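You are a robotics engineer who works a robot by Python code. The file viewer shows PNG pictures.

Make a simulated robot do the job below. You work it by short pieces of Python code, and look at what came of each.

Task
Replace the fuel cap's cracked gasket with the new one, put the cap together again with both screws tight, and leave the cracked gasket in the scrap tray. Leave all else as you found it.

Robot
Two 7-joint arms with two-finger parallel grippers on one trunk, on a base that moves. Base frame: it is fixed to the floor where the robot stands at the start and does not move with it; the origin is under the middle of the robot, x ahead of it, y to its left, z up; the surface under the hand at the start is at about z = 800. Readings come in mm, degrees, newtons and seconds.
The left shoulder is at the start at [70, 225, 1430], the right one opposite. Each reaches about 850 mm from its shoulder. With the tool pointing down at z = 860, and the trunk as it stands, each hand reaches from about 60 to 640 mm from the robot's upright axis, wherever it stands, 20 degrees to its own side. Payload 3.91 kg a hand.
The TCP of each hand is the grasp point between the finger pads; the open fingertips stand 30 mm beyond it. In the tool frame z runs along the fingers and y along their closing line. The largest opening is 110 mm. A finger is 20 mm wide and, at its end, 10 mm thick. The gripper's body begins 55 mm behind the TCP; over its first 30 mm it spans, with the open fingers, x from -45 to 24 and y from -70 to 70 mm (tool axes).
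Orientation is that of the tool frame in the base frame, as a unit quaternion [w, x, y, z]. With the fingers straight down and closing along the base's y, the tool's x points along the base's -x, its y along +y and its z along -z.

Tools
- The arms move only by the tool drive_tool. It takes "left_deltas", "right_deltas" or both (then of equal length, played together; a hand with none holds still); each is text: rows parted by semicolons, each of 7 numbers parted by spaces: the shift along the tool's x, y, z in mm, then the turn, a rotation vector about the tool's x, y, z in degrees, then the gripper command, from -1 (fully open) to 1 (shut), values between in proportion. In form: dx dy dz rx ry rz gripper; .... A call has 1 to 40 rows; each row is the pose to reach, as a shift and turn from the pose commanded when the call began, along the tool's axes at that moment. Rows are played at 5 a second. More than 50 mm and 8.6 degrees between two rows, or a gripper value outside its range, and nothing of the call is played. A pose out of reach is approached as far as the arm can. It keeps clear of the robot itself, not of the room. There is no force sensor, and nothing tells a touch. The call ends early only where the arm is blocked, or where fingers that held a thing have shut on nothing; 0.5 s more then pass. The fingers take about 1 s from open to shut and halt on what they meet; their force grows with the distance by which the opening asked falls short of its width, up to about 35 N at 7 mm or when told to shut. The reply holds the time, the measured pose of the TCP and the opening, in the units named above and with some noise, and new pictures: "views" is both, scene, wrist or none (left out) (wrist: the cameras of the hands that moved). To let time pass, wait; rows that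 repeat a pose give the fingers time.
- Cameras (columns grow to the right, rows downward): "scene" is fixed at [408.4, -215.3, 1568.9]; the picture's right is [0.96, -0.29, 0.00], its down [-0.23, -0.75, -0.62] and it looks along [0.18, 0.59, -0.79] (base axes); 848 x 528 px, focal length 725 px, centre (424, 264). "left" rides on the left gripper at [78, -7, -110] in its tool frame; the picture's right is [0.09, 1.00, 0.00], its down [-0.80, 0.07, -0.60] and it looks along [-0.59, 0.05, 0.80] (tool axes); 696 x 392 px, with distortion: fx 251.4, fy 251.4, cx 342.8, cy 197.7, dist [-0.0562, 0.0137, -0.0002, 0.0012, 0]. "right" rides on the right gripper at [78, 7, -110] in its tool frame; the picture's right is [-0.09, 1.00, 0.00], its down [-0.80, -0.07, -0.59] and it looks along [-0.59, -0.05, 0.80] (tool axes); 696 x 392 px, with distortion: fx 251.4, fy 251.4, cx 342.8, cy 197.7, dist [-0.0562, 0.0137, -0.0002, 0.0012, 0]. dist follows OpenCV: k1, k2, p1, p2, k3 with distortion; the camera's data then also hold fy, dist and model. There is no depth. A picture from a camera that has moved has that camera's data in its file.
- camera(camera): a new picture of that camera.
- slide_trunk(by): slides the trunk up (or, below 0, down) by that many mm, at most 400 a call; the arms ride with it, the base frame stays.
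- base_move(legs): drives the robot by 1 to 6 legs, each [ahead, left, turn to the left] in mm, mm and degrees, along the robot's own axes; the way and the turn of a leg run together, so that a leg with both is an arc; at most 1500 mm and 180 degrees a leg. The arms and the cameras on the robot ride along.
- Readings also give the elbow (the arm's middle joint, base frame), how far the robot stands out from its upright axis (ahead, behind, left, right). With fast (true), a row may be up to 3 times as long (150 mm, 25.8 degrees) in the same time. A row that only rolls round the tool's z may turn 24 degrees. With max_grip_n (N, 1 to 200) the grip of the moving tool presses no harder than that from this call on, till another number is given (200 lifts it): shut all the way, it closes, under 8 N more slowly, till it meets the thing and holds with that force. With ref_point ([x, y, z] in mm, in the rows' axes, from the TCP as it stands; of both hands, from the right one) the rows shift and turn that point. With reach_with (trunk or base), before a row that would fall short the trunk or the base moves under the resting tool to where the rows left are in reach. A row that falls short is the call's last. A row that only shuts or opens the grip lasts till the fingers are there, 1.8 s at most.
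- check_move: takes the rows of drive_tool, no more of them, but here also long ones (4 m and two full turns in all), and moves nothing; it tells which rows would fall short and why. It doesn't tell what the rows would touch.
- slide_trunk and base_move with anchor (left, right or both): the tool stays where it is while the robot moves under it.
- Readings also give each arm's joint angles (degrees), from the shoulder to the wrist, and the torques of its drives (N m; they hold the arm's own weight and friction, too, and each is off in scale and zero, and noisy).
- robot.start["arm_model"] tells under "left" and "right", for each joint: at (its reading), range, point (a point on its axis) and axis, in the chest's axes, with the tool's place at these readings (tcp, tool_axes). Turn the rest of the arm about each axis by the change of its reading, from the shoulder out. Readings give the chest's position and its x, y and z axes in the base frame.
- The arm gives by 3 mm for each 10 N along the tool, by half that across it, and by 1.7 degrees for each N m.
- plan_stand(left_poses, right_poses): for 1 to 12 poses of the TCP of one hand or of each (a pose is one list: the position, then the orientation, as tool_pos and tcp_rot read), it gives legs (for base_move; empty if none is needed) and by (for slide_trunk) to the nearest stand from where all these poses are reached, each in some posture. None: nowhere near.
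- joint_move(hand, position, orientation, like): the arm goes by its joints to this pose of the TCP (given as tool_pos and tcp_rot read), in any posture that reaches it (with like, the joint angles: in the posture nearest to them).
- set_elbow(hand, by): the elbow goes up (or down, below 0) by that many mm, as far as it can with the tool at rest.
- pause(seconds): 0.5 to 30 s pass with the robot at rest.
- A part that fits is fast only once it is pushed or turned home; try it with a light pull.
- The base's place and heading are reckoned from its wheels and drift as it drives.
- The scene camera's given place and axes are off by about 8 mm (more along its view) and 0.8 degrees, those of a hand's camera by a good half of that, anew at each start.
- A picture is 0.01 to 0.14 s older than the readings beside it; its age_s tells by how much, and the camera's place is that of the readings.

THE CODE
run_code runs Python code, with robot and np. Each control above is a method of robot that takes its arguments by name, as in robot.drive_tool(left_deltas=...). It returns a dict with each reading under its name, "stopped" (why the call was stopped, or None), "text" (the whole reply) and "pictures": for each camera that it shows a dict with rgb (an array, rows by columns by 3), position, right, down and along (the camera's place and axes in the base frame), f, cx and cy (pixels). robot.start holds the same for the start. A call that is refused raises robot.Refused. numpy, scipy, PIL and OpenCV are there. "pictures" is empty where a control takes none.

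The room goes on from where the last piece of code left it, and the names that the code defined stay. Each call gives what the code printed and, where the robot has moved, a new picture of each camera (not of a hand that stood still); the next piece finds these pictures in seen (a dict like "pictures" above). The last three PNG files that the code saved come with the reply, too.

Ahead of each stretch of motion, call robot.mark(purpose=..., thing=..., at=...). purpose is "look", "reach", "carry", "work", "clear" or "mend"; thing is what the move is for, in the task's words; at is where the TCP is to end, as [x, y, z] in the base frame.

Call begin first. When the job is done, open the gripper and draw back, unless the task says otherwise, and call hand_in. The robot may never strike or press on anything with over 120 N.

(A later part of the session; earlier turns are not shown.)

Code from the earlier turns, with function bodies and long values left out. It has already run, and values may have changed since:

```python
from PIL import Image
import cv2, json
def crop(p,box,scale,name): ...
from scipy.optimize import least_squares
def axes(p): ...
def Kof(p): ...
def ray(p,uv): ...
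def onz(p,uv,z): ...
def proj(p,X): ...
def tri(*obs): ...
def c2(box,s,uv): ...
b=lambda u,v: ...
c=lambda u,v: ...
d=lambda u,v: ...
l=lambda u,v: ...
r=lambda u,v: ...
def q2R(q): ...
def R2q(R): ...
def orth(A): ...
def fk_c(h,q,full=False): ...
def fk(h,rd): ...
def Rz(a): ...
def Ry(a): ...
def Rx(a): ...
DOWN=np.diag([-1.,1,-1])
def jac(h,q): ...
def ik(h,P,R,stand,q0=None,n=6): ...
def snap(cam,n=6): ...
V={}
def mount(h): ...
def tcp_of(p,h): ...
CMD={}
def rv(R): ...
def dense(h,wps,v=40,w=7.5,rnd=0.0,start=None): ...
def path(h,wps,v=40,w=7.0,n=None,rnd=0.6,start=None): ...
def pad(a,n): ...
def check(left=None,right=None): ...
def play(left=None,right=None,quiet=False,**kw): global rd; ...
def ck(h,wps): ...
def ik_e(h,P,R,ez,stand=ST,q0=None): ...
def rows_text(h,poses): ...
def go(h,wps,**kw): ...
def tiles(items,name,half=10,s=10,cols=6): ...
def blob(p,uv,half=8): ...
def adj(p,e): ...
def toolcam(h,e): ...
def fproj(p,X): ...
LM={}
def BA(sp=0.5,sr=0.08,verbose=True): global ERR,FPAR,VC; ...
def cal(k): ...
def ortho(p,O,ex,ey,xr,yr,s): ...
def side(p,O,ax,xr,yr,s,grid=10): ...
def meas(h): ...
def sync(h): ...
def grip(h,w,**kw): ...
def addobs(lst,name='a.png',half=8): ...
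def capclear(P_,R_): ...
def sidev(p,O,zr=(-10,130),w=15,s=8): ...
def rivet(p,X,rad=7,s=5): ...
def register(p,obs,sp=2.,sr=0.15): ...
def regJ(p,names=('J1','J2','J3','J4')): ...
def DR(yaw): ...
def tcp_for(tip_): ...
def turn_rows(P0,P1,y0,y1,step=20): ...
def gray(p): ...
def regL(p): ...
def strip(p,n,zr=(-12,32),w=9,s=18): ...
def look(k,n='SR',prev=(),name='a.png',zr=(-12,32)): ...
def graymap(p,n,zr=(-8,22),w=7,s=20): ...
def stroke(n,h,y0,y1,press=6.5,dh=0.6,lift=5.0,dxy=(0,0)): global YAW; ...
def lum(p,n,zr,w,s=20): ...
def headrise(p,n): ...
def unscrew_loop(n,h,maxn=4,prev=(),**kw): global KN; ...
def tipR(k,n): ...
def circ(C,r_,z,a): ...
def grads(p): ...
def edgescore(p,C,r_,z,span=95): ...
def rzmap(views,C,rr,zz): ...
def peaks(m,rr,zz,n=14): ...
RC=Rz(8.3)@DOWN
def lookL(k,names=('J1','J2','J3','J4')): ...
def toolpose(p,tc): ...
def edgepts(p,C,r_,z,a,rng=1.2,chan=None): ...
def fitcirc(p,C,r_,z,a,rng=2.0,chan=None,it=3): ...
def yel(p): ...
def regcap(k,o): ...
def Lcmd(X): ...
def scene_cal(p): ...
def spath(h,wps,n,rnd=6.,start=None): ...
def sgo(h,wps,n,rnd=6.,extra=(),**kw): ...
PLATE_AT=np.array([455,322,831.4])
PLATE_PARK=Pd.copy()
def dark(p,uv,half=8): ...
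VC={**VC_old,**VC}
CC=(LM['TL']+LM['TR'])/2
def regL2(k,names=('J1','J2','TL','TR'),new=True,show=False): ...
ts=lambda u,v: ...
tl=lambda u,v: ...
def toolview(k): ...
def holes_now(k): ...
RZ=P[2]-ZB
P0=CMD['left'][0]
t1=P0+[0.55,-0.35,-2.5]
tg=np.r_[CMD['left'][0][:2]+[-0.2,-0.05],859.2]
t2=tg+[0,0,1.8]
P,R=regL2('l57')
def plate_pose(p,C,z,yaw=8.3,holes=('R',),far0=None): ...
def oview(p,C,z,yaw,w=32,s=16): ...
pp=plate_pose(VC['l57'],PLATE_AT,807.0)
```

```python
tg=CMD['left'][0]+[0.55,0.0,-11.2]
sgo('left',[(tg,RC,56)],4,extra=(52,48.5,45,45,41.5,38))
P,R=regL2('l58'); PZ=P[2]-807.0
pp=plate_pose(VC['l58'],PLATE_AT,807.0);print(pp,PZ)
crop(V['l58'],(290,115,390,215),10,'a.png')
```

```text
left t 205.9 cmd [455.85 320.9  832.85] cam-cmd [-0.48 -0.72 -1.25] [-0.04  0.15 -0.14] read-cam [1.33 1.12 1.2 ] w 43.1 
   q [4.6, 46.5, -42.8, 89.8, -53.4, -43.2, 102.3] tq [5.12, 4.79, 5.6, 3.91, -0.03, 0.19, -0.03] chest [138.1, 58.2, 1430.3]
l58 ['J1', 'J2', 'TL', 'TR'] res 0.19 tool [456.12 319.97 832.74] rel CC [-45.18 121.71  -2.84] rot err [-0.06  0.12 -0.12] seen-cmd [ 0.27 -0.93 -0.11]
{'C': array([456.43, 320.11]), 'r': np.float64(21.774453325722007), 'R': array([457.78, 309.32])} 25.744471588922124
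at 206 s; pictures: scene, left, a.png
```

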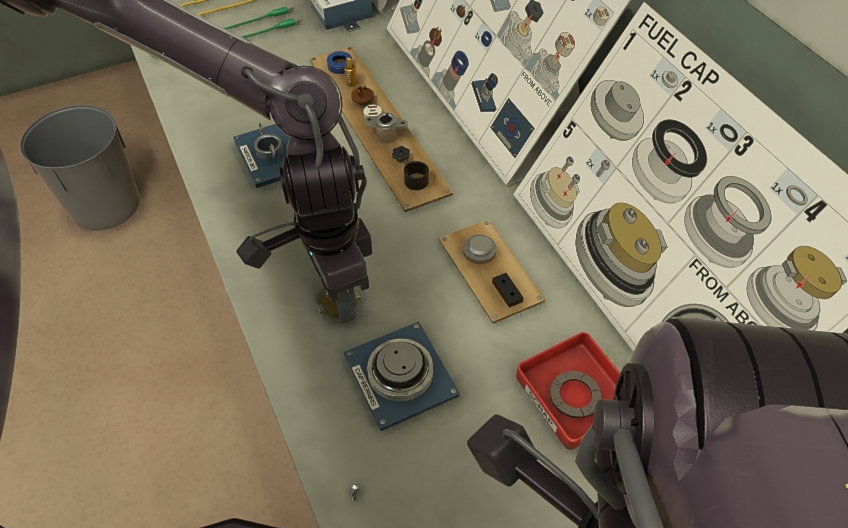

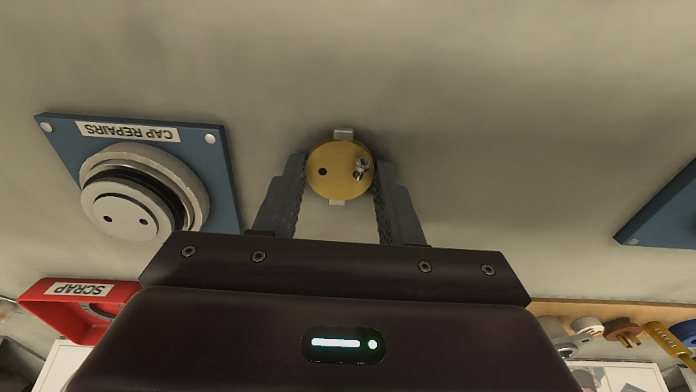

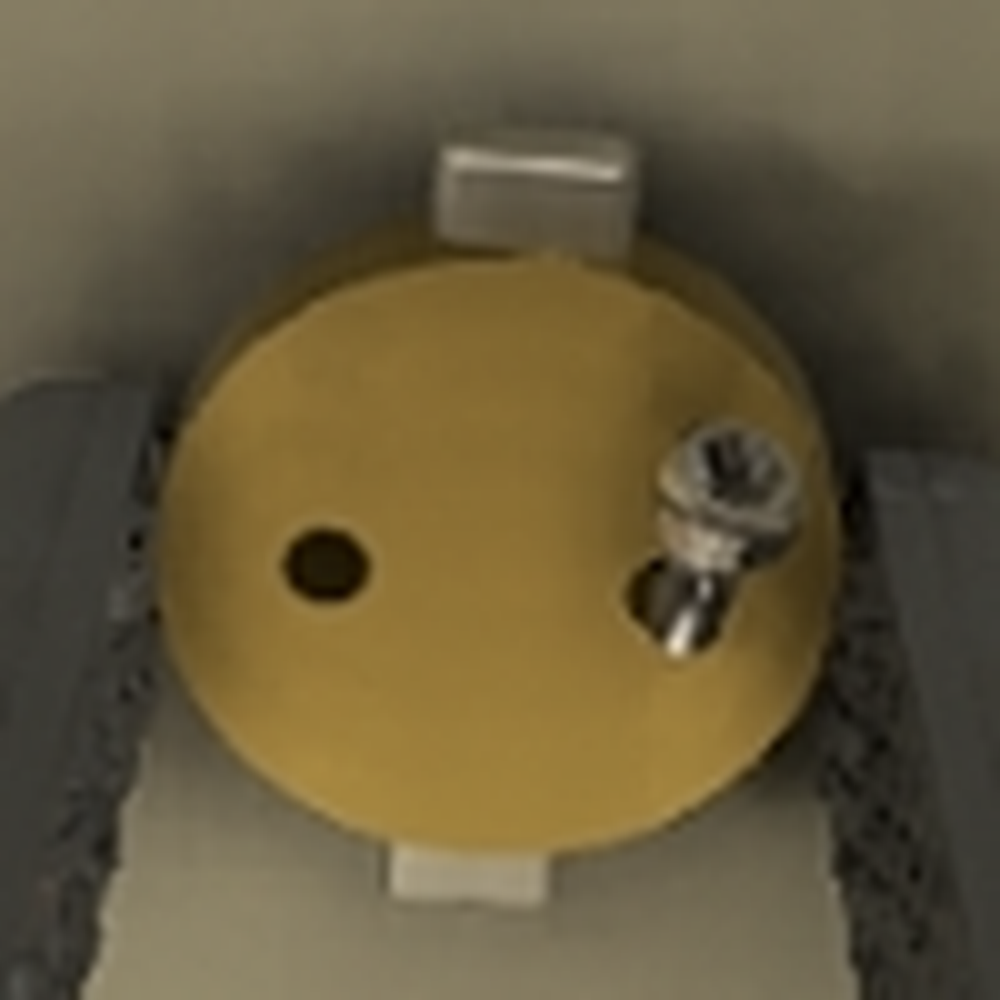

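```python
RP=Rz(7.9)@DOWN; DL=np.array([0.35,-0.5,-0.3]); P0=CMD['left'][0].copy()
robot.mark(purpose='carry',thing="fuel cap's brass plate",at=[CC[0],CC[1],869])
tg=Lcmd([CC[0]-0.2,CC[1]-0.1,872.0])
sgo('left',[(P0+[0,0,26],RC,38),(np.r_[P0[:2]*0.55+CC[:2]*0.45,879],RP,38),(tg+[-1,3,7],RP,38),(tg,RP,38)],21,rnd=12)
P,R=regL2('l59',names=('J1','J2'))
def plate_rel(k,P):
    pp=plate_pose(VC[k],CC,P[2]-PZ); C2=pp['R']+10.92*Rz(7.7)[:2,1]
    print('plate centre - boss',pp['C']-CC[:2],'from hole',C2-CC[:2],'r',round(pp['r'],2),'gap',round(P[2]-PZ-8-CC[2],2)); return (pp['C']+C2)/2-CC[:2]
e=plate_rel('l59',P);crop(V['l59'],(270,90,410,220),8,'a.png')
```

```text
left t 210.5 cmd [500.76 198.66 872.3 ] cam-cmd [-0.36 -1.81 -0.76] [0.07 0.06 0.08] read-cam [0.21 3.35 1.66] w 43.1 
   q [16.0, 28.9, -45.3, 86.4, -70.1, -56.3, 118.3] tq [7.87, 1.08, 5.83, 5.05, 0.18, -0.01, -0.06] chest [139.4, 57.7, 1430.3]
l59 ['J1', 'J2'] res 0.18 tool [500.49 197.4  871.95] rel CC [-0.82 -0.86 36.37] rot err [0.06 0.05 0.17] seen-cmd [-0.27 -1.26 -0.35]
plate centre - boss [-0.52 -0.66] from hole [-0.6  -0.64] r 21.83 gap 2.62
at 211 s; pictures: scene, left, a.png
```

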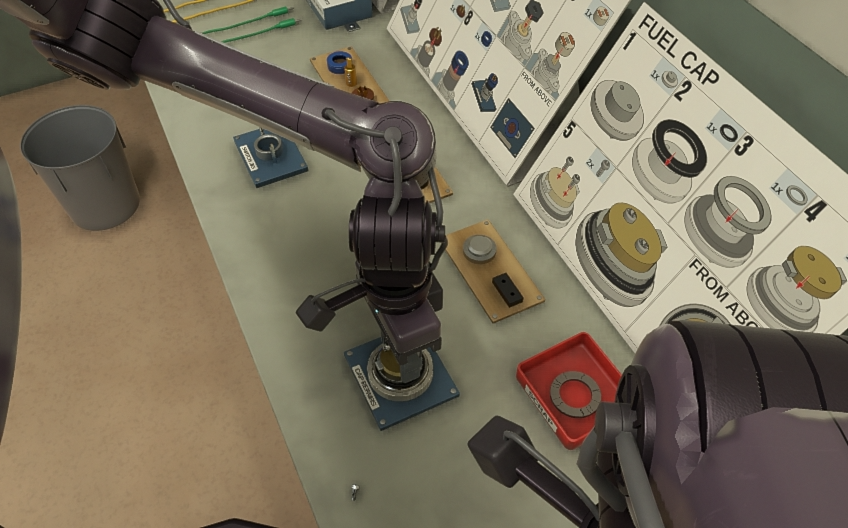

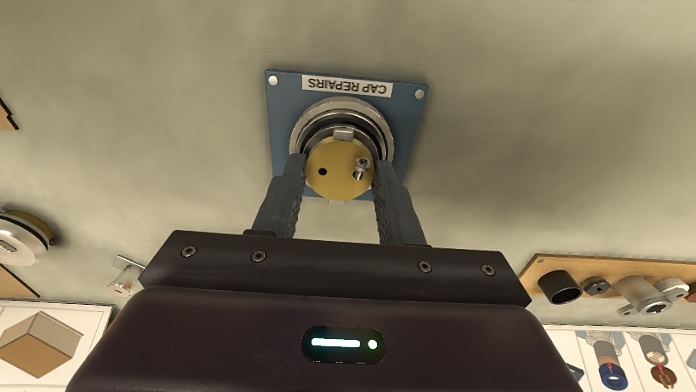

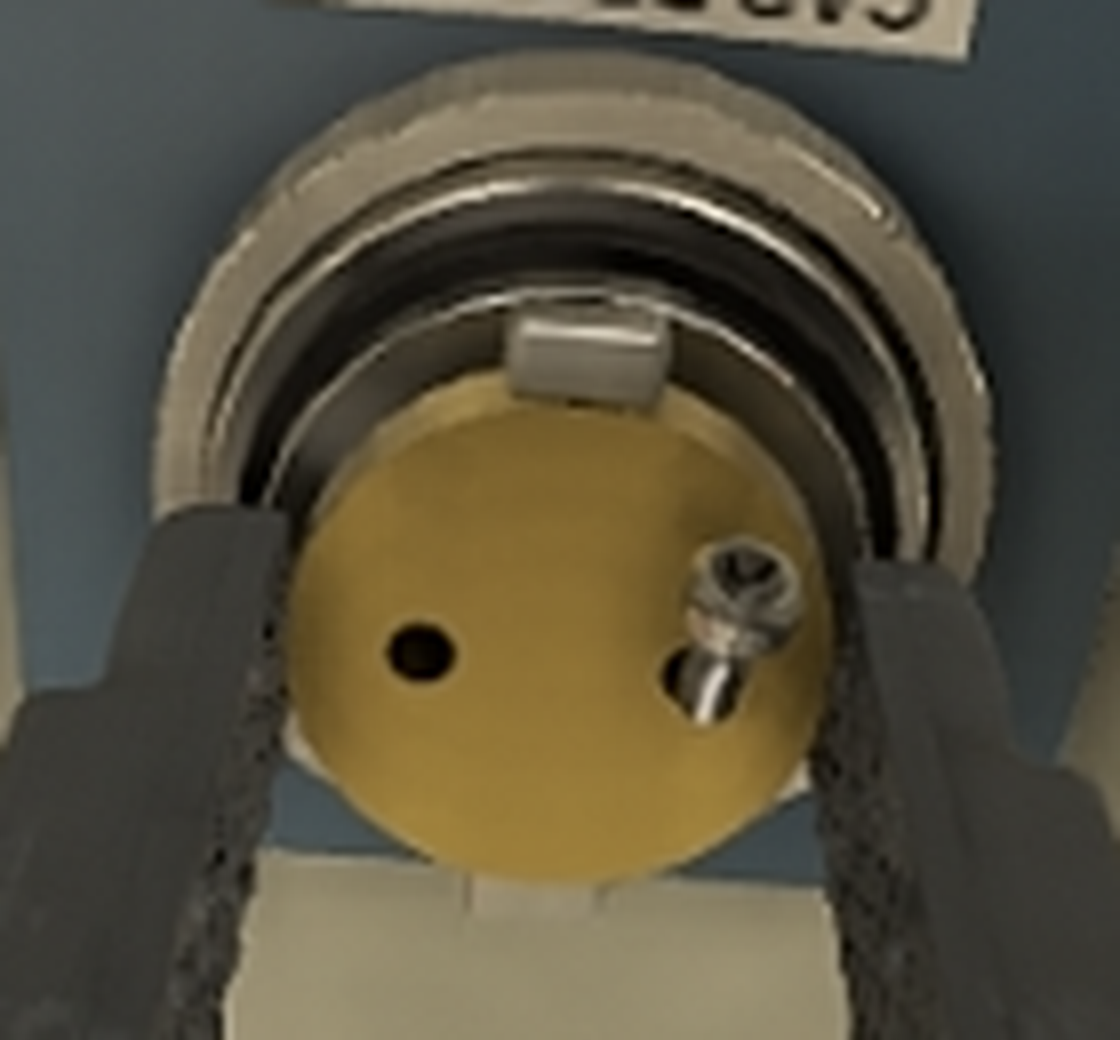

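```python
RP=Rz(7.7)@DOWN
sgo('left',[(CMD['left'][0]+[0.45,0.5,-2.1],RP,38)],3)
P,R=regL2('l60',names=('J1','J2'));e=plate_rel('l60',P)
```

```text
left t 211.2 cmd [501.21 199.16 870.2 ] cam-cmd [-0.48 -0.65 -0.27] [ 0.06  0.14 -0.04] read-cam [-0.22  1.58 -0.33] w 43.1 
   q [16.1, 29.0, -45.5, 86.0, -69.6, -56.0, 117.4] tq [8.07, 1.44, 5.95, 5.16, 0.17, 0.02, -0.06] chest [139.5, 57.7, 1430.3]
l60 ['J1', 'J2'] res 0.12 tool [500.96 198.35 870.19] rel CC [-0.34  0.08 34.61] rot err [ 0.07  0.14 -0.09] seen-cmd [-0.24 -0.82 -0.01]
plate centre - boss [-0.03  0.3 ] from hole [-0.26  0.29] r 21.75 gap 0.87
at 211 s; pictures: scene
```

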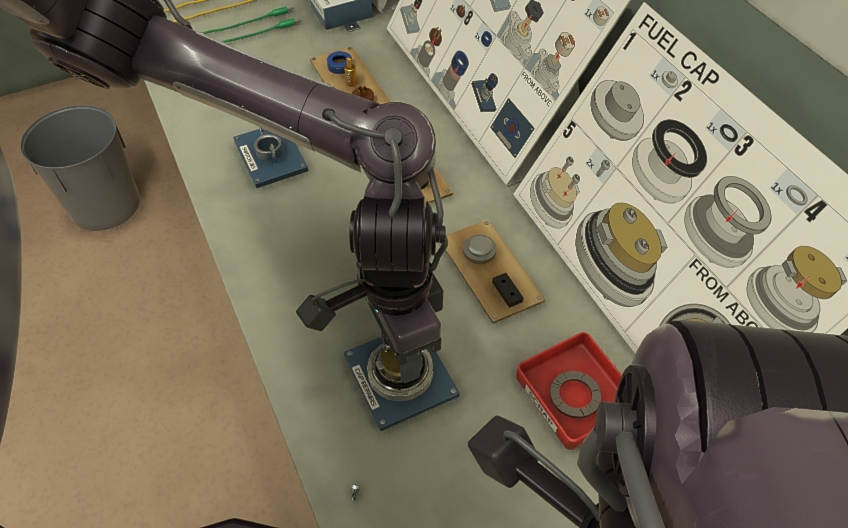

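```python
robot.mark(purpose='work',thing="fuel cap's brass plate",at=[CC[0],CC[1],869])
sgo('left',[(CMD['left'][0]+[0.1,-0.25,-0.6],RP,38),(CMD['left'][0]+[0.1,-0.25,-2.9],RP,38)],4,rnd=0.3)
P,R=regL2('l61',names=('J1','J2'));e=plate_rel('l61',P)
Image.fromarray(oview(VC['l61'],CC,843.45,7.6,w=42,s=12)).save('a.png')
```

```text
left t 212.1 cmd [501.31 198.91 867.3 ] cam-cmd [0.47 0.16 1.48] [ 0.05  0.03 -0.12] read-cam [ 0.82 -0.18  0.42] w 43.1 
   q [16.2, 28.9, -45.6, 85.7, -69.1, -55.8, 116.9] tq [7.46, 1.07, 5.37, 3.89, 0.07, 0.05, -0.02] chest [138.9, 58.1, 1431.6]
l61 ['J1', 'J2'] res 0.06 tool [501.65 198.07 869.37] rel CC [ 0.35 -0.19 33.79] rot err [ 0.02  0.03 -0.14] seen-cmd [ 0.35 -0.84  2.07]
plate centre - boss [ 0.69 -0.02] from hole [0.49 0.  ] r 21.79 gap 0.04
at 212 s; pictures: scene, a.png
```

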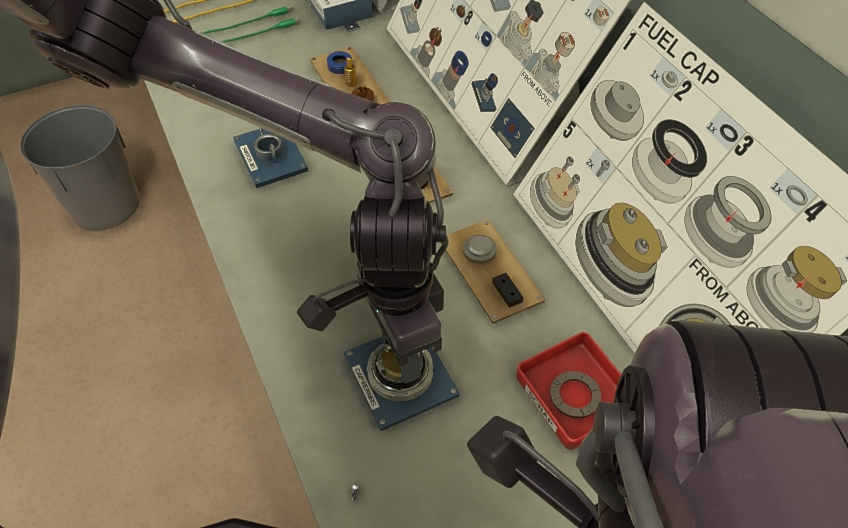

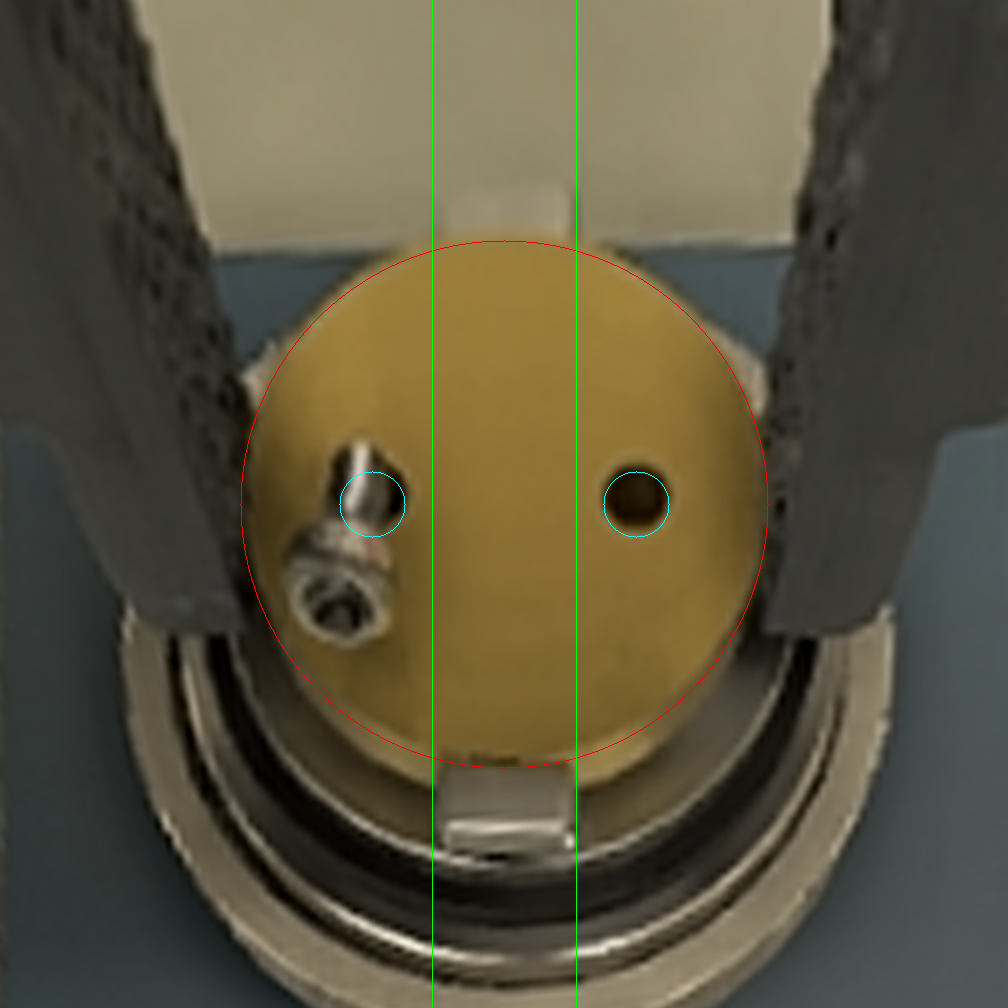

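```python
def flange(k):
    p=VC[k]; out=[]
    for r_,z in((37.8,819.0),(31.4,823.0),(25.7,833.8)):
        rs_=np.arange(-2,2.01,0.05); a=np.radians(np.arange(160,216,1.)); 
        if r_<27: a=np.radians(np.r_[140:170,206:236])
        uv=np.array([fproj(p,circ(CC,r_+d_,z,a)) for d_ in rs_]).astype(np.float32)
        I=cv2.remap(p['f32'].mean(2),uv[...,0],uv[...,1],cv2.INTER_CUBIC).mean(1); w=np.maximum(I-(I.max()+np.median(I))/2,0); out.append(round(float((w*rs_).sum()/w.sum()),2))
    return out
sgo('left',[(CMD['left'][0]+[0,0,1.6],RP,38),(CMD['left'][0]+[-0.4,0,2.0],RP,38)],3,rnd=0.3)
P,R=regL2('l62',names=('J1','J2'));e=plate_rel('l62',P)
for k in('l56','l59','l60','l61','l62'): print(k,flange(k))
```

```text
left t 212.9 cmd [500.91 198.91 869.3 ] cam-cmd [ 0.9   0.04 -0.54] [ 0.1   0.05 -0.07] read-cam [ 0.79 -0.15  0.44] w 43.1 
   q [16.1, 28.9, -45.5, 85.8, -69.3, -55.9, 117.1] tq [7.16, 1.64, 4.92, 4.65, -0.09, -0.15, -0.04] chest [138.8, 58.0, 1429.7]
l62 ['J1', 'J2'] res 0.06 tool [501.68 198.13 869.35] rel CC [ 0.38 -0.13 33.77] rot err [ 0.08  0.05 -0.09] seen-cmd [ 0.78 -0.78  0.05]
plate centre - boss [0.87 0.14] from hole [0.53 0.09] r 21.7 gap 0.03
l56 [-0.49, 0.06, 0.33]
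l59 [-1.18, 0.17, 0.54]
l60 [-0.85, 0.09, 0.42]
l61 [-0.46, 0.19, 0.53]
l62 [-0.5, 0.21, 0.55]
at 213 s; pictures: scene
```

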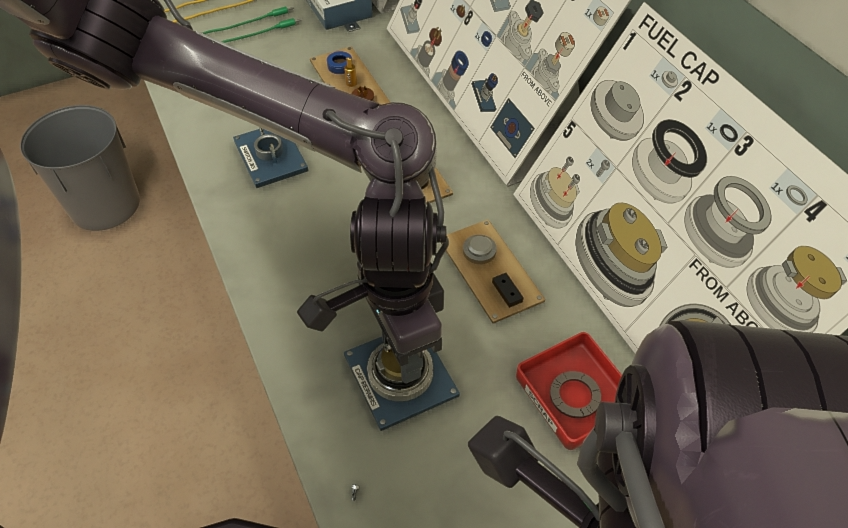

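```python
sgo('left',[(CMD['left'][0]+[-0.1,0,0.6],RP,38),(CMD['left'][0]+[-0.4,-0.05,0.6],RP,38)],3,rnd=0.1)
P,R=regL2('l63',names=('J1','J2'));e=plate_rel('l63',P);print(flange('l63'))
```

```text
left t 213.7 cmd [500.51 198.86 869.9 ] cam-cmd [-0.08 -0.21 -1.43] [ 0.1   0.2  -0.07] read-cam [0.17 0.65 1.23] w 43.1 
   q [16.0, 28.9, -45.5, 86.0, -69.5, -56.0, 117.3] tq [7.76, 1.73, 6.11, 5.17, 0.09, -0.14, 0.01] chest [139.0, 58.1, 1429.7]
l63 ['J1', 'J2'] res 0.07 tool [500.62 198.29 869.38] rel CC [-0.69  0.02 33.8 ] rot err [ 0.1   0.19 -0.09] seen-cmd [ 0.11 -0.58 -0.52]
plate centre - boss [-0.36  0.32] from hole [-0.6   0.26] r 21.74 gap 0.05
[-0.46, 0.27, 0.57]
at 214 s; pictures: scene
```

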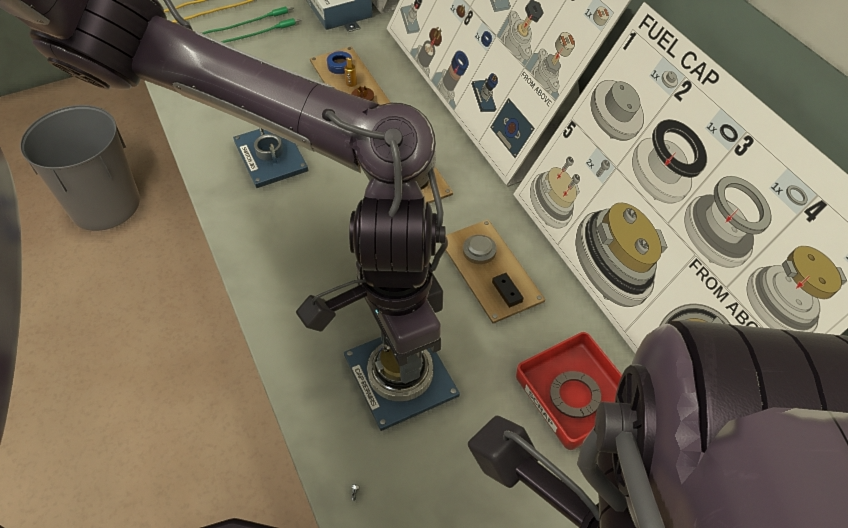

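```python
sgo('left',[(CMD['left'][0]+[0.35,-0.25,-0.1],RP,38)],2)
P,R=regL2('l64',names=('J1','J2'));e=plate_rel('l64',P);print(flange('l64'))
```

```text
left t 214.2 cmd [500.86 198.61 869.8 ] cam-cmd [-0.47  0.16 -1.29] [ 0.1   0.17 -0.05] read-cam [0.11 0.63 1.29] w 43.1 
   q [16.0, 29.0, -45.5, 86.0, -69.5, -56.1, 117.3] tq [8.26, 1.37, 5.97, 5.03, 0.11, -0.03, -0.04] chest [138.9, 58.1, 1429.8]
l64 ['J1', 'J2'] res 0.09 tool [500.51 198.29 869.73] rel CC [-0.79  0.02 34.14] rot err [ 0.09  0.16 -0.08] seen-cmd [-0.34 -0.33 -0.07]
plate centre - boss [-0.35  0.27] from hole [-0.71  0.25] r 21.7 gap 0.4
[-0.46, 0.17, 0.47]
at 214 s; pictures: scene
```

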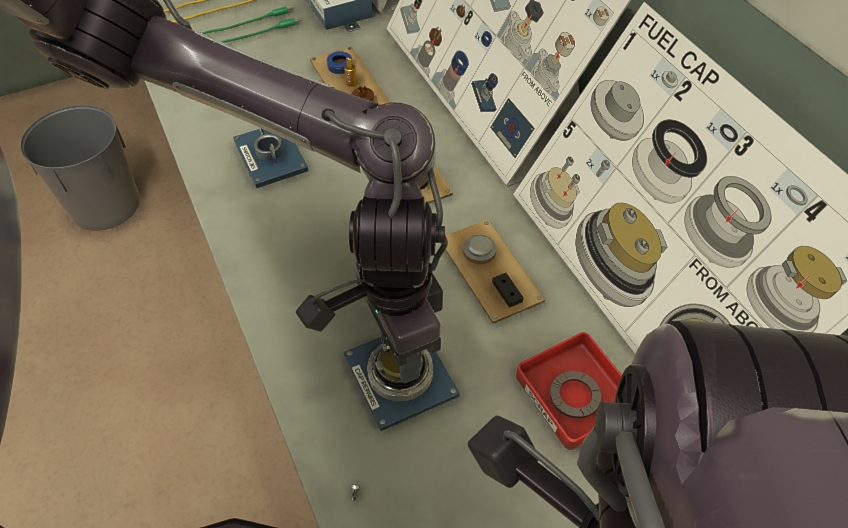

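```python
sgo('left',[(CMD['left'][0]+[0.3,-0.15,-0.15],RP,38)],2)
P,R=regL2('l65',names=('J1','J2'));e=plate_rel('l65',P);print(flange('l65'))
```

```text
left t 214.8 cmd [501.16 198.46 869.65] cam-cmd [ 1.27 -0.26 -0.62] [ 0.11  0.16 -0.12] read-cam [-0.73  0.7   1.97] w 43.1 
   q [16.2, 28.8, -45.5, 85.8, -69.6, -56.1, 117.3] tq [8.44, 0.84, 6.18, 4.79, -0.05, -0.08, -0.02] chest [138.9, 58.1, 1429.8]
l65 ['J1', 'J2'] res 0.08 tool [501.55 198.08 869.95] rel CC [ 0.25 -0.19 34.37] rot err [ 0.1   0.17 -0.1 ] seen-cmd [ 0.4  -0.39  0.3 ]
plate centre - boss [0.41 0.04] from hole [0.32 0.05] r 21.84 gap 0.63
[-0.5, 0.22, 0.53]
at 215 s; pictures: scene
```

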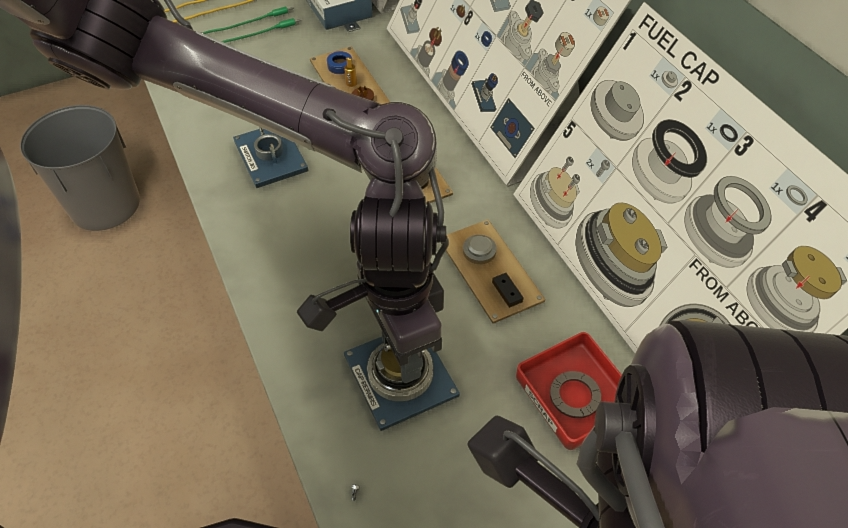

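```python
tg=CMD['left'][0]+[-0.15,0,-0.5]
robot.mark(purpose='clear',thing="fuel cap's brass plate",at=tg.tolist())
play([(tg,RP,w) for w in(38,38,41.5,41.5,45,45,49,54)])
P,R=regL2('l66',names=('J1','J2'))
ZP=843.5
pp=plate_pose(VC['l66'],CC,ZP);print(pp['C']-CC[:2],pp['R']-LM['TR'][:2],pp['r'],flange('l66'))
Image.fromarray(oview(VC['l66'],CC,ZP,7.6,w=34,s=15)).save('a.png');crop(V['l66'],(340,148,380,188),25,'b.png')
```

```text
left t 217.5 cmd [501.01 198.46 869.15] cam-cmd [-0.34 -0.65  0.74] [ 0.    0.08 -0.11] read-cam [0.74 2.19 0.01] w 53.8 
   q [16.1, 28.9, -45.5, 85.9, -69.2, -56.0, 116.9] tq [8.33, 0.96, 6.06, 4.73, -0.05, -0.11, 0.0] chest [138.9, 58.1, 1429.8]
l66 ['J1', 'J2'] res 0.03 tool [501.11 197.93 869.61] rel CC [-0.2  -0.33 34.03] rot err [ 0.01  0.07 -0.1 ] seen-cmd [ 0.1  -0.53  0.46]
[0.31 0.05] [0.39 0.04] 22.0172896167648 [-0.44, 0.21, 0.51]
at 218 s; pictures: scene, left, a.png, b.png
```

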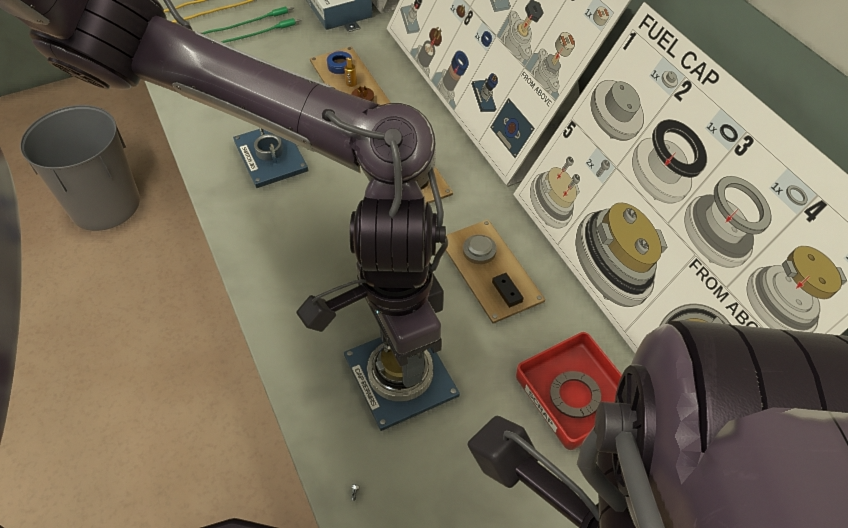

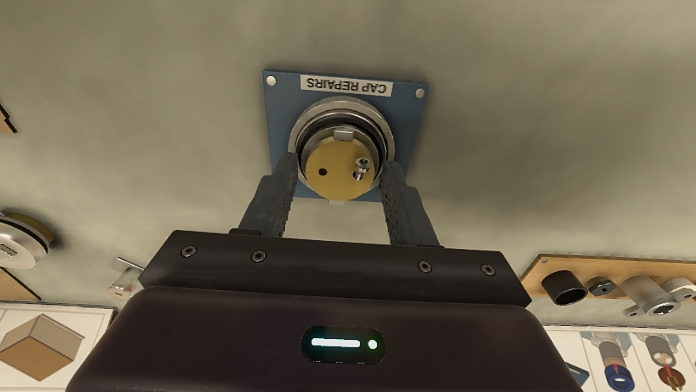

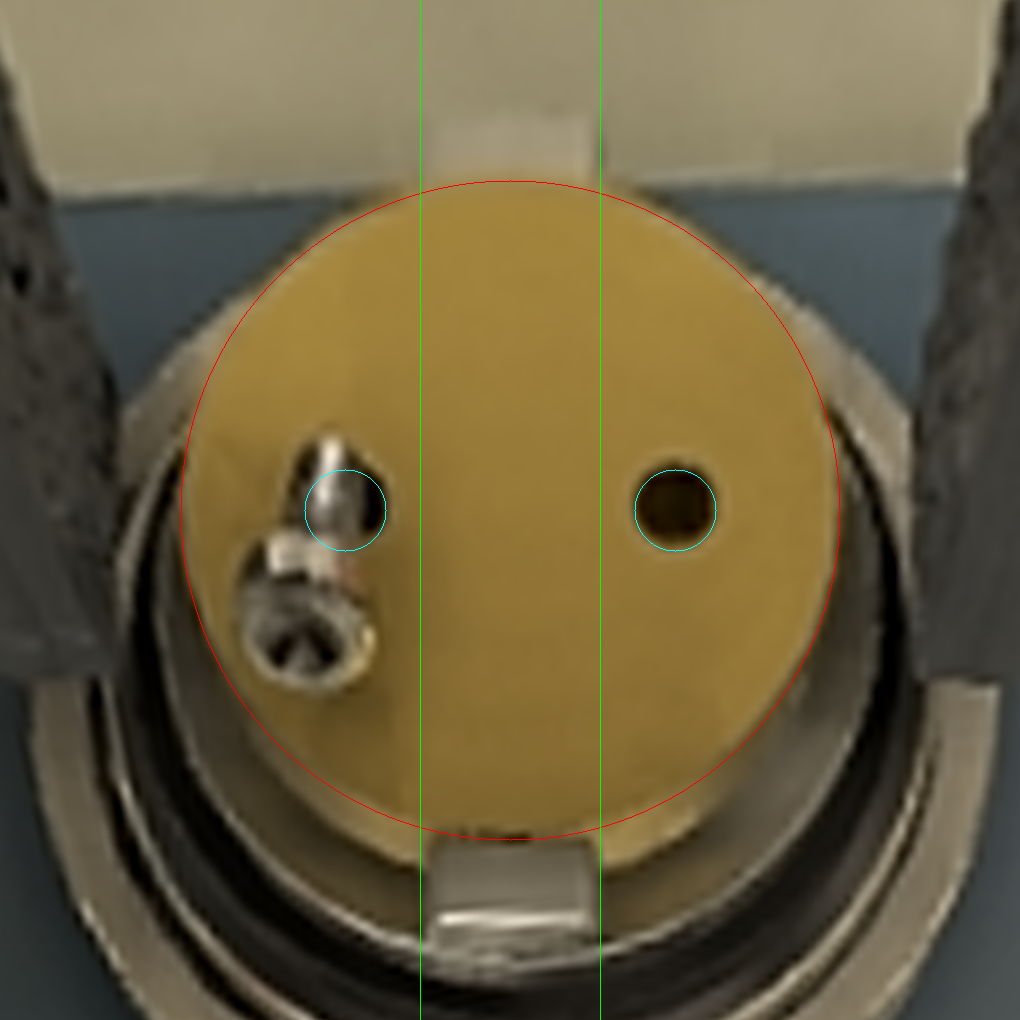

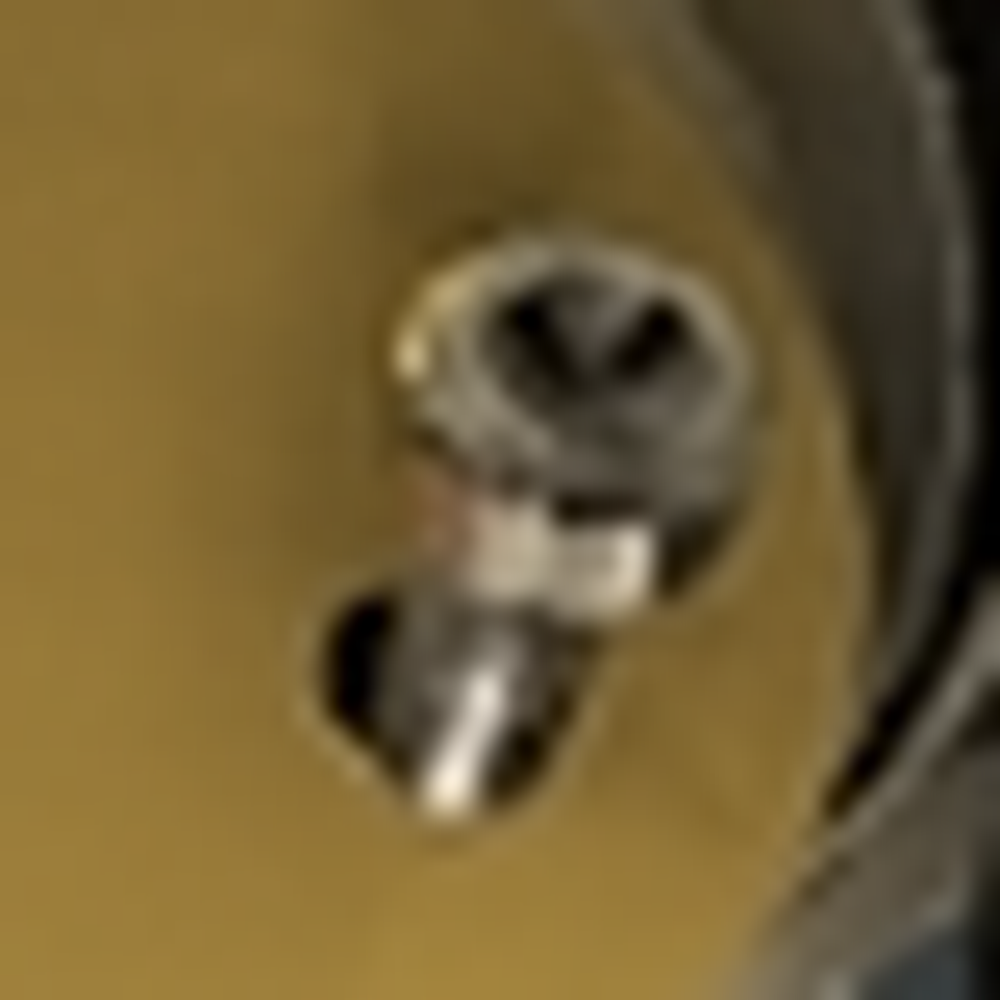

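```python
PROF=[(0,2.8),(0,3.4),(1.3,4.5),(4,4.5),(15.5,2.5),(16,2.0)]
def sdir(az,el): return Rz(az)@Ry(el)@np.array([1.,0,0])
def screw_ov(p,T,dv,half=20,s=14,prof=PROF):
    c0=fproj(p,T+7*dv)[0]; u0,v0=int(c0[0])-half,int(c0[1])-half
    im=np.array(Image.fromarray(p['rgb']).crop((u0,v0,u0+2*half,v0+2*half)).resize((2*half*s,2*half*s),Image.BICUBIC))
    e1=np.cross(dv,[0.1,0.2,1]);e1/=np.linalg.norm(e1);e2=np.cross(dv,e1);a=np.linspace(0,6.283,36)
    for s_,r_ in prof:
        uv=fproj(p,T+s_*dv+r_*(np.outer(np.cos(a),e1)+np.outer(np.sin(a),e2)))
        for x,y in (uv-[u0,v0]+.5)*s: cv2.circle(im,(int(x),int(y)),1,(0,255,255) if s_>0 else (255,0,0),-1)
    return im
T0,e=tri((VC['l57'],c2((290,115),11,(792,440))),(VC['l36'],c2((470,40),8,(605,634))));print(T0,e,T0[2]-807)
dv=sdir(0,10)
Image.fromarray(np.vstack([np.hstack([screw_ov(VC[k],T0,dv) for k in ks]) for ks in(('l57','l36'),('l51','l42'))])).save('a.png')
```

```text
[443.1  331.52 811.97] [0.12 0.12] 4.967983325888213
at 218 s; pictures: a.png
```

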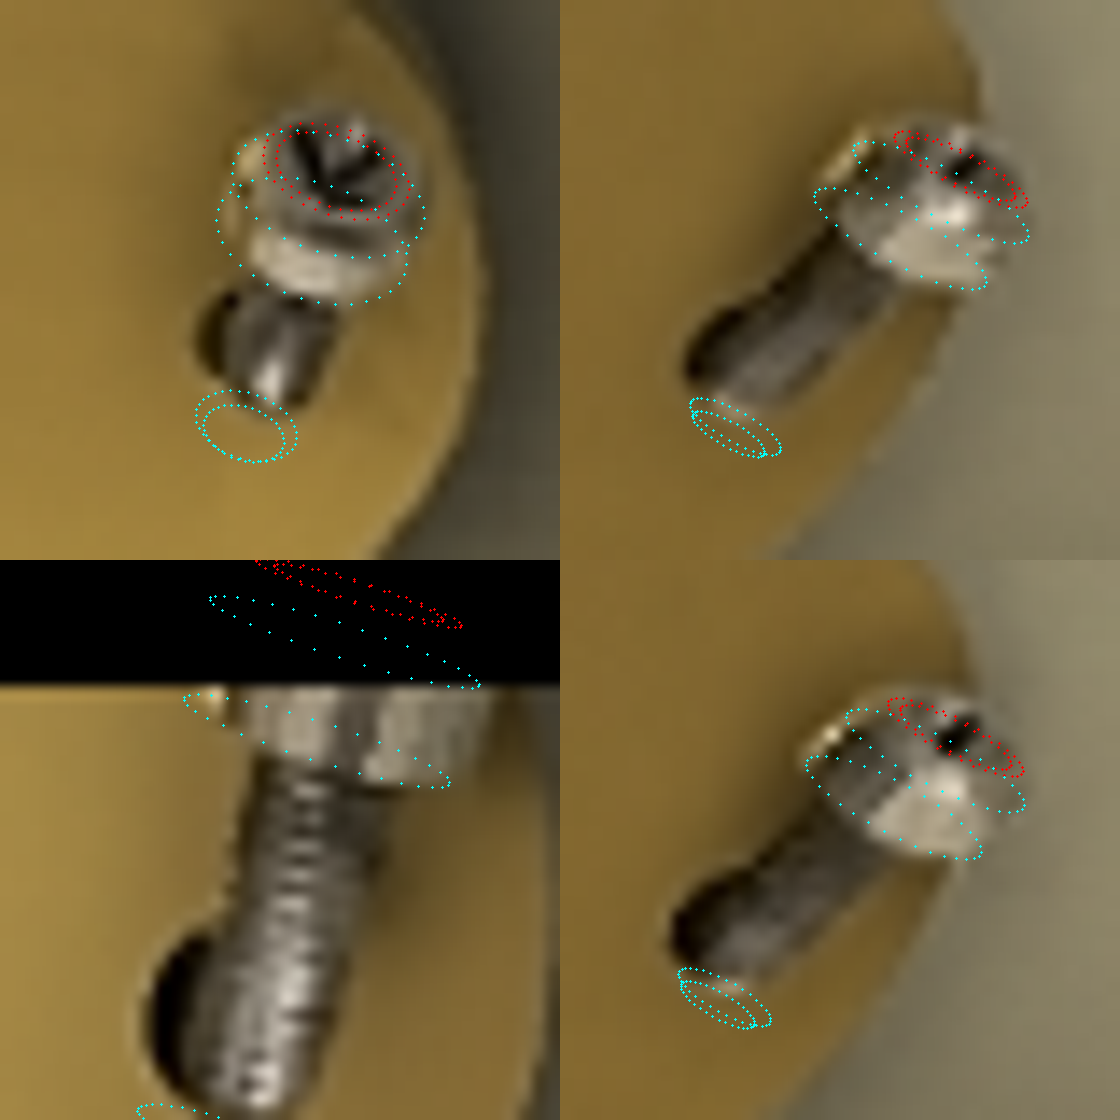

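```python
def tile2px(p,T,dv,xy,half=20,s=14):
    c0=fproj(p,T+7*dv)[0]; return np.array(xy)/s-0.5+[int(c0[0])-half,int(c0[1])-half]
def hullpts(p,T,dv,prof):
    e1=np.cross(dv,[0.1,0.2,1]);e1/=np.linalg.norm(e1);e2=np.cross(dv,e1);a=np.linspace(0,6.283,60)
    uv=np.vstack([fproj(p,T+s_*dv+r_*(np.outer(np.cos(a),e1)+np.outer(np.sin(a),e2))) for s_,r_ in prof])
    from scipy.spatial import ConvexHull
    return ConvexHull(uv).equations
def sd_(eq,P): return (P@eq[:,:2].T+eq[:,2]).max(1)
DAT=[('l57',[(335,112),(424,190),(410,255),(330,296),(270,280),(228,175),(245,135)],[(330,345),(310,395),(280,410),(250,398),(225,350)]),
('l36',[(385,120),(455,165),(468,215),(425,290),(350,280),(270,215),(295,135)],[(235,275),(305,345),(245,400),(205,418),(165,405)]),
('l51',[(260,190),(350,218),(450,228),(490,150)],[(245,250),(385,280),(335,450),(260,553)])]
DAT=[(VC[k],tile2px(VC[k],T0,dv,a),tile2px(VC[k],T0,dv,b_)) for k,a,b_ in DAT]
def f(x):
    T=x[:3];d_=sdir(x[3],x[4]);out=[]
    for p,a,b_ in DAT:
        out+=[sd_(hullpts(p,T,d_,[(0,3.4),(1.3,4.45),(4,4.45)]),a),sd_(hullpts(p,T,d_,[(4,2.5),(x[5]-.5,2.5),(x[5],2.0)]),b_)]
    return np.concatenate(out)
s_=least_squares(f,np.r_[T0,0,15,15],loss='soft_l1',f_scale=0.4,diff_step=1e-5);x=s_.x;print(x,np.abs(s_.fun).mean(),np.sqrt(np.diag(np.linalg.inv(s_.jac.T@s_.jac)))*0.35)
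print('top centre over plate',x[2]-807,'tip',x[:3]+x[5]*sdir(x[3],x[4]),'hole L',np.array([457.97,309.35])+21.85*Rz(8.2)[:2,1])
PROF=[(0,2.8),(0,3.4),(1.3,4.45),(4,4.45),(x[5]-.5,2.5),(x[5],2.0)]
Image.fromarray(np.vstack([np.hstack([screw_ov(VC[k],x[:3],sdir(x[3],x[4]),half=25,s=11,prof=PROF) for k in ks]) for ks in(('l57','l36'),('l51','l42'))])).save('a.png')
```

```text
[442.86 331.81 811.75   2.46  18.24  14.77] 0.3420270838870586 [0.08 0.16 0.27 1.02 1.47 0.21]
top centre over plate 4.747975470105189 tip [456.87 332.41 807.13] hole L [454.85 330.98]
at 218 s; pictures: a.png
```

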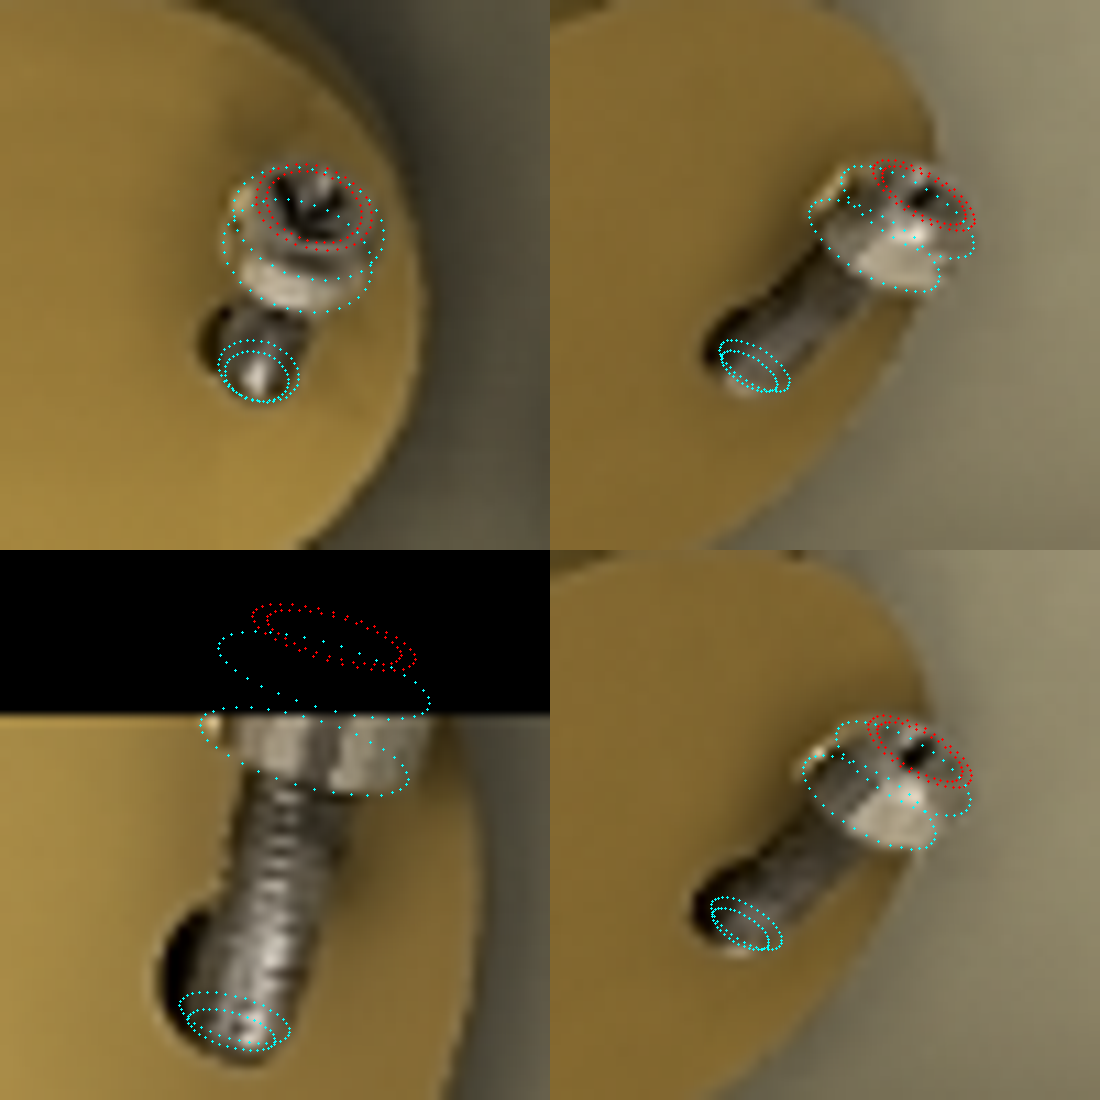

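```python
from scipy.spatial import ConvexHull
def hullclip(p,T,dv,zmin,L=16):
    e1=np.cross(dv,[0.1,0.2,1]);e1/=np.linalg.norm(e1);e2=np.cross(dv,e1);a=np.linspace(0,6.283,60)
    ring=2.5*(np.outer(np.cos(a),e1)+np.outer(np.sin(a),e2)); A=T+4*dv+ring
    t=np.clip((zmin-A[:,2])/dv[2],0,L-4.2); return ConvexHull(fproj(p,np.vstack([A,A+t[:,None]*dv]))).equations
HP=[(0,3.4),(1.3,4.45),(4,4.45)]
def f(x):
    T=x[:3];d_=sdir(x[3],x[4]);out=[]
    for p,a,b_ in DAT: out+=[sd_(hullpts(p,T,d_,HP),a),sd_(hullclip(p,T,d_,806.95,x[5]),b_)]
    return np.concatenate(out+[[(x[5]-16)*wL]])
for wL in(0,5):
    s_=least_squares(f,np.r_[T0,2,19,15.5],loss='soft_l1',f_scale=0.4,diff_step=1e-5);x=s_.x;print(x,np.abs(s_.fun).mean())
PROF=[(0,2.8),(0,3.4),(1.3,4.45),(4,4.45),(15.5,2.5),(16,2.0)]
p=VC['l66'];ha=np.array([c2((340,148),25,u) for u in[(570,232),(755,370),(745,520),(660,608),(560,615),(440,540),(395,350),(440,275)]]);sa=np.array([c2((340,148),25,u) for u in[(598,660),(545,780),(450,825),(385,760),(378,680)]])
def g(y): 
    T=np.r_[y[:2],ZP+x[2]-806.95];d_=sdir(y[2],y[3]);return np.r_[sd_(hullpts(p,T,d_,HP),ha),sd_(hullclip(p,T,d_,ZP,16),sa)]
s2=least_squares(g,[488,210,2,21],loss='soft_l1',f_scale=0.4,diff_step=1e-5);y=s2.x;print(y,np.abs(s2.fun).mean())
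TA=np.r_[y[:2],ZP+x[2]-806.95];dA=sdir(y[2],y[3])
Image.fromarray(np.vstack([np.hstack([screw_ov(VC[k],x[:3],sdir(x[3],x[4]),half=25,s=11,prof=PROF) for k in('l57','l36')]),np.hstack([screw_ov(VC['l51'],x[:3],sdir(x[3],x[4]),half=25,s=11,prof=PROF),screw_ov(p,TA,dA,half=25,s=11,prof=PROF)])])).save('a.png')
```

```text
[442.85 331.8  811.78   2.61  18.87  14.8 ] 0.3500329925042244
[442.64 331.58 812.37   4.22  23.98  15.9 ] 0.48670785868514904
[487.92 209.86   3.14  22.41] 0.30042671679727123
at 218 s; pictures: a.png
```

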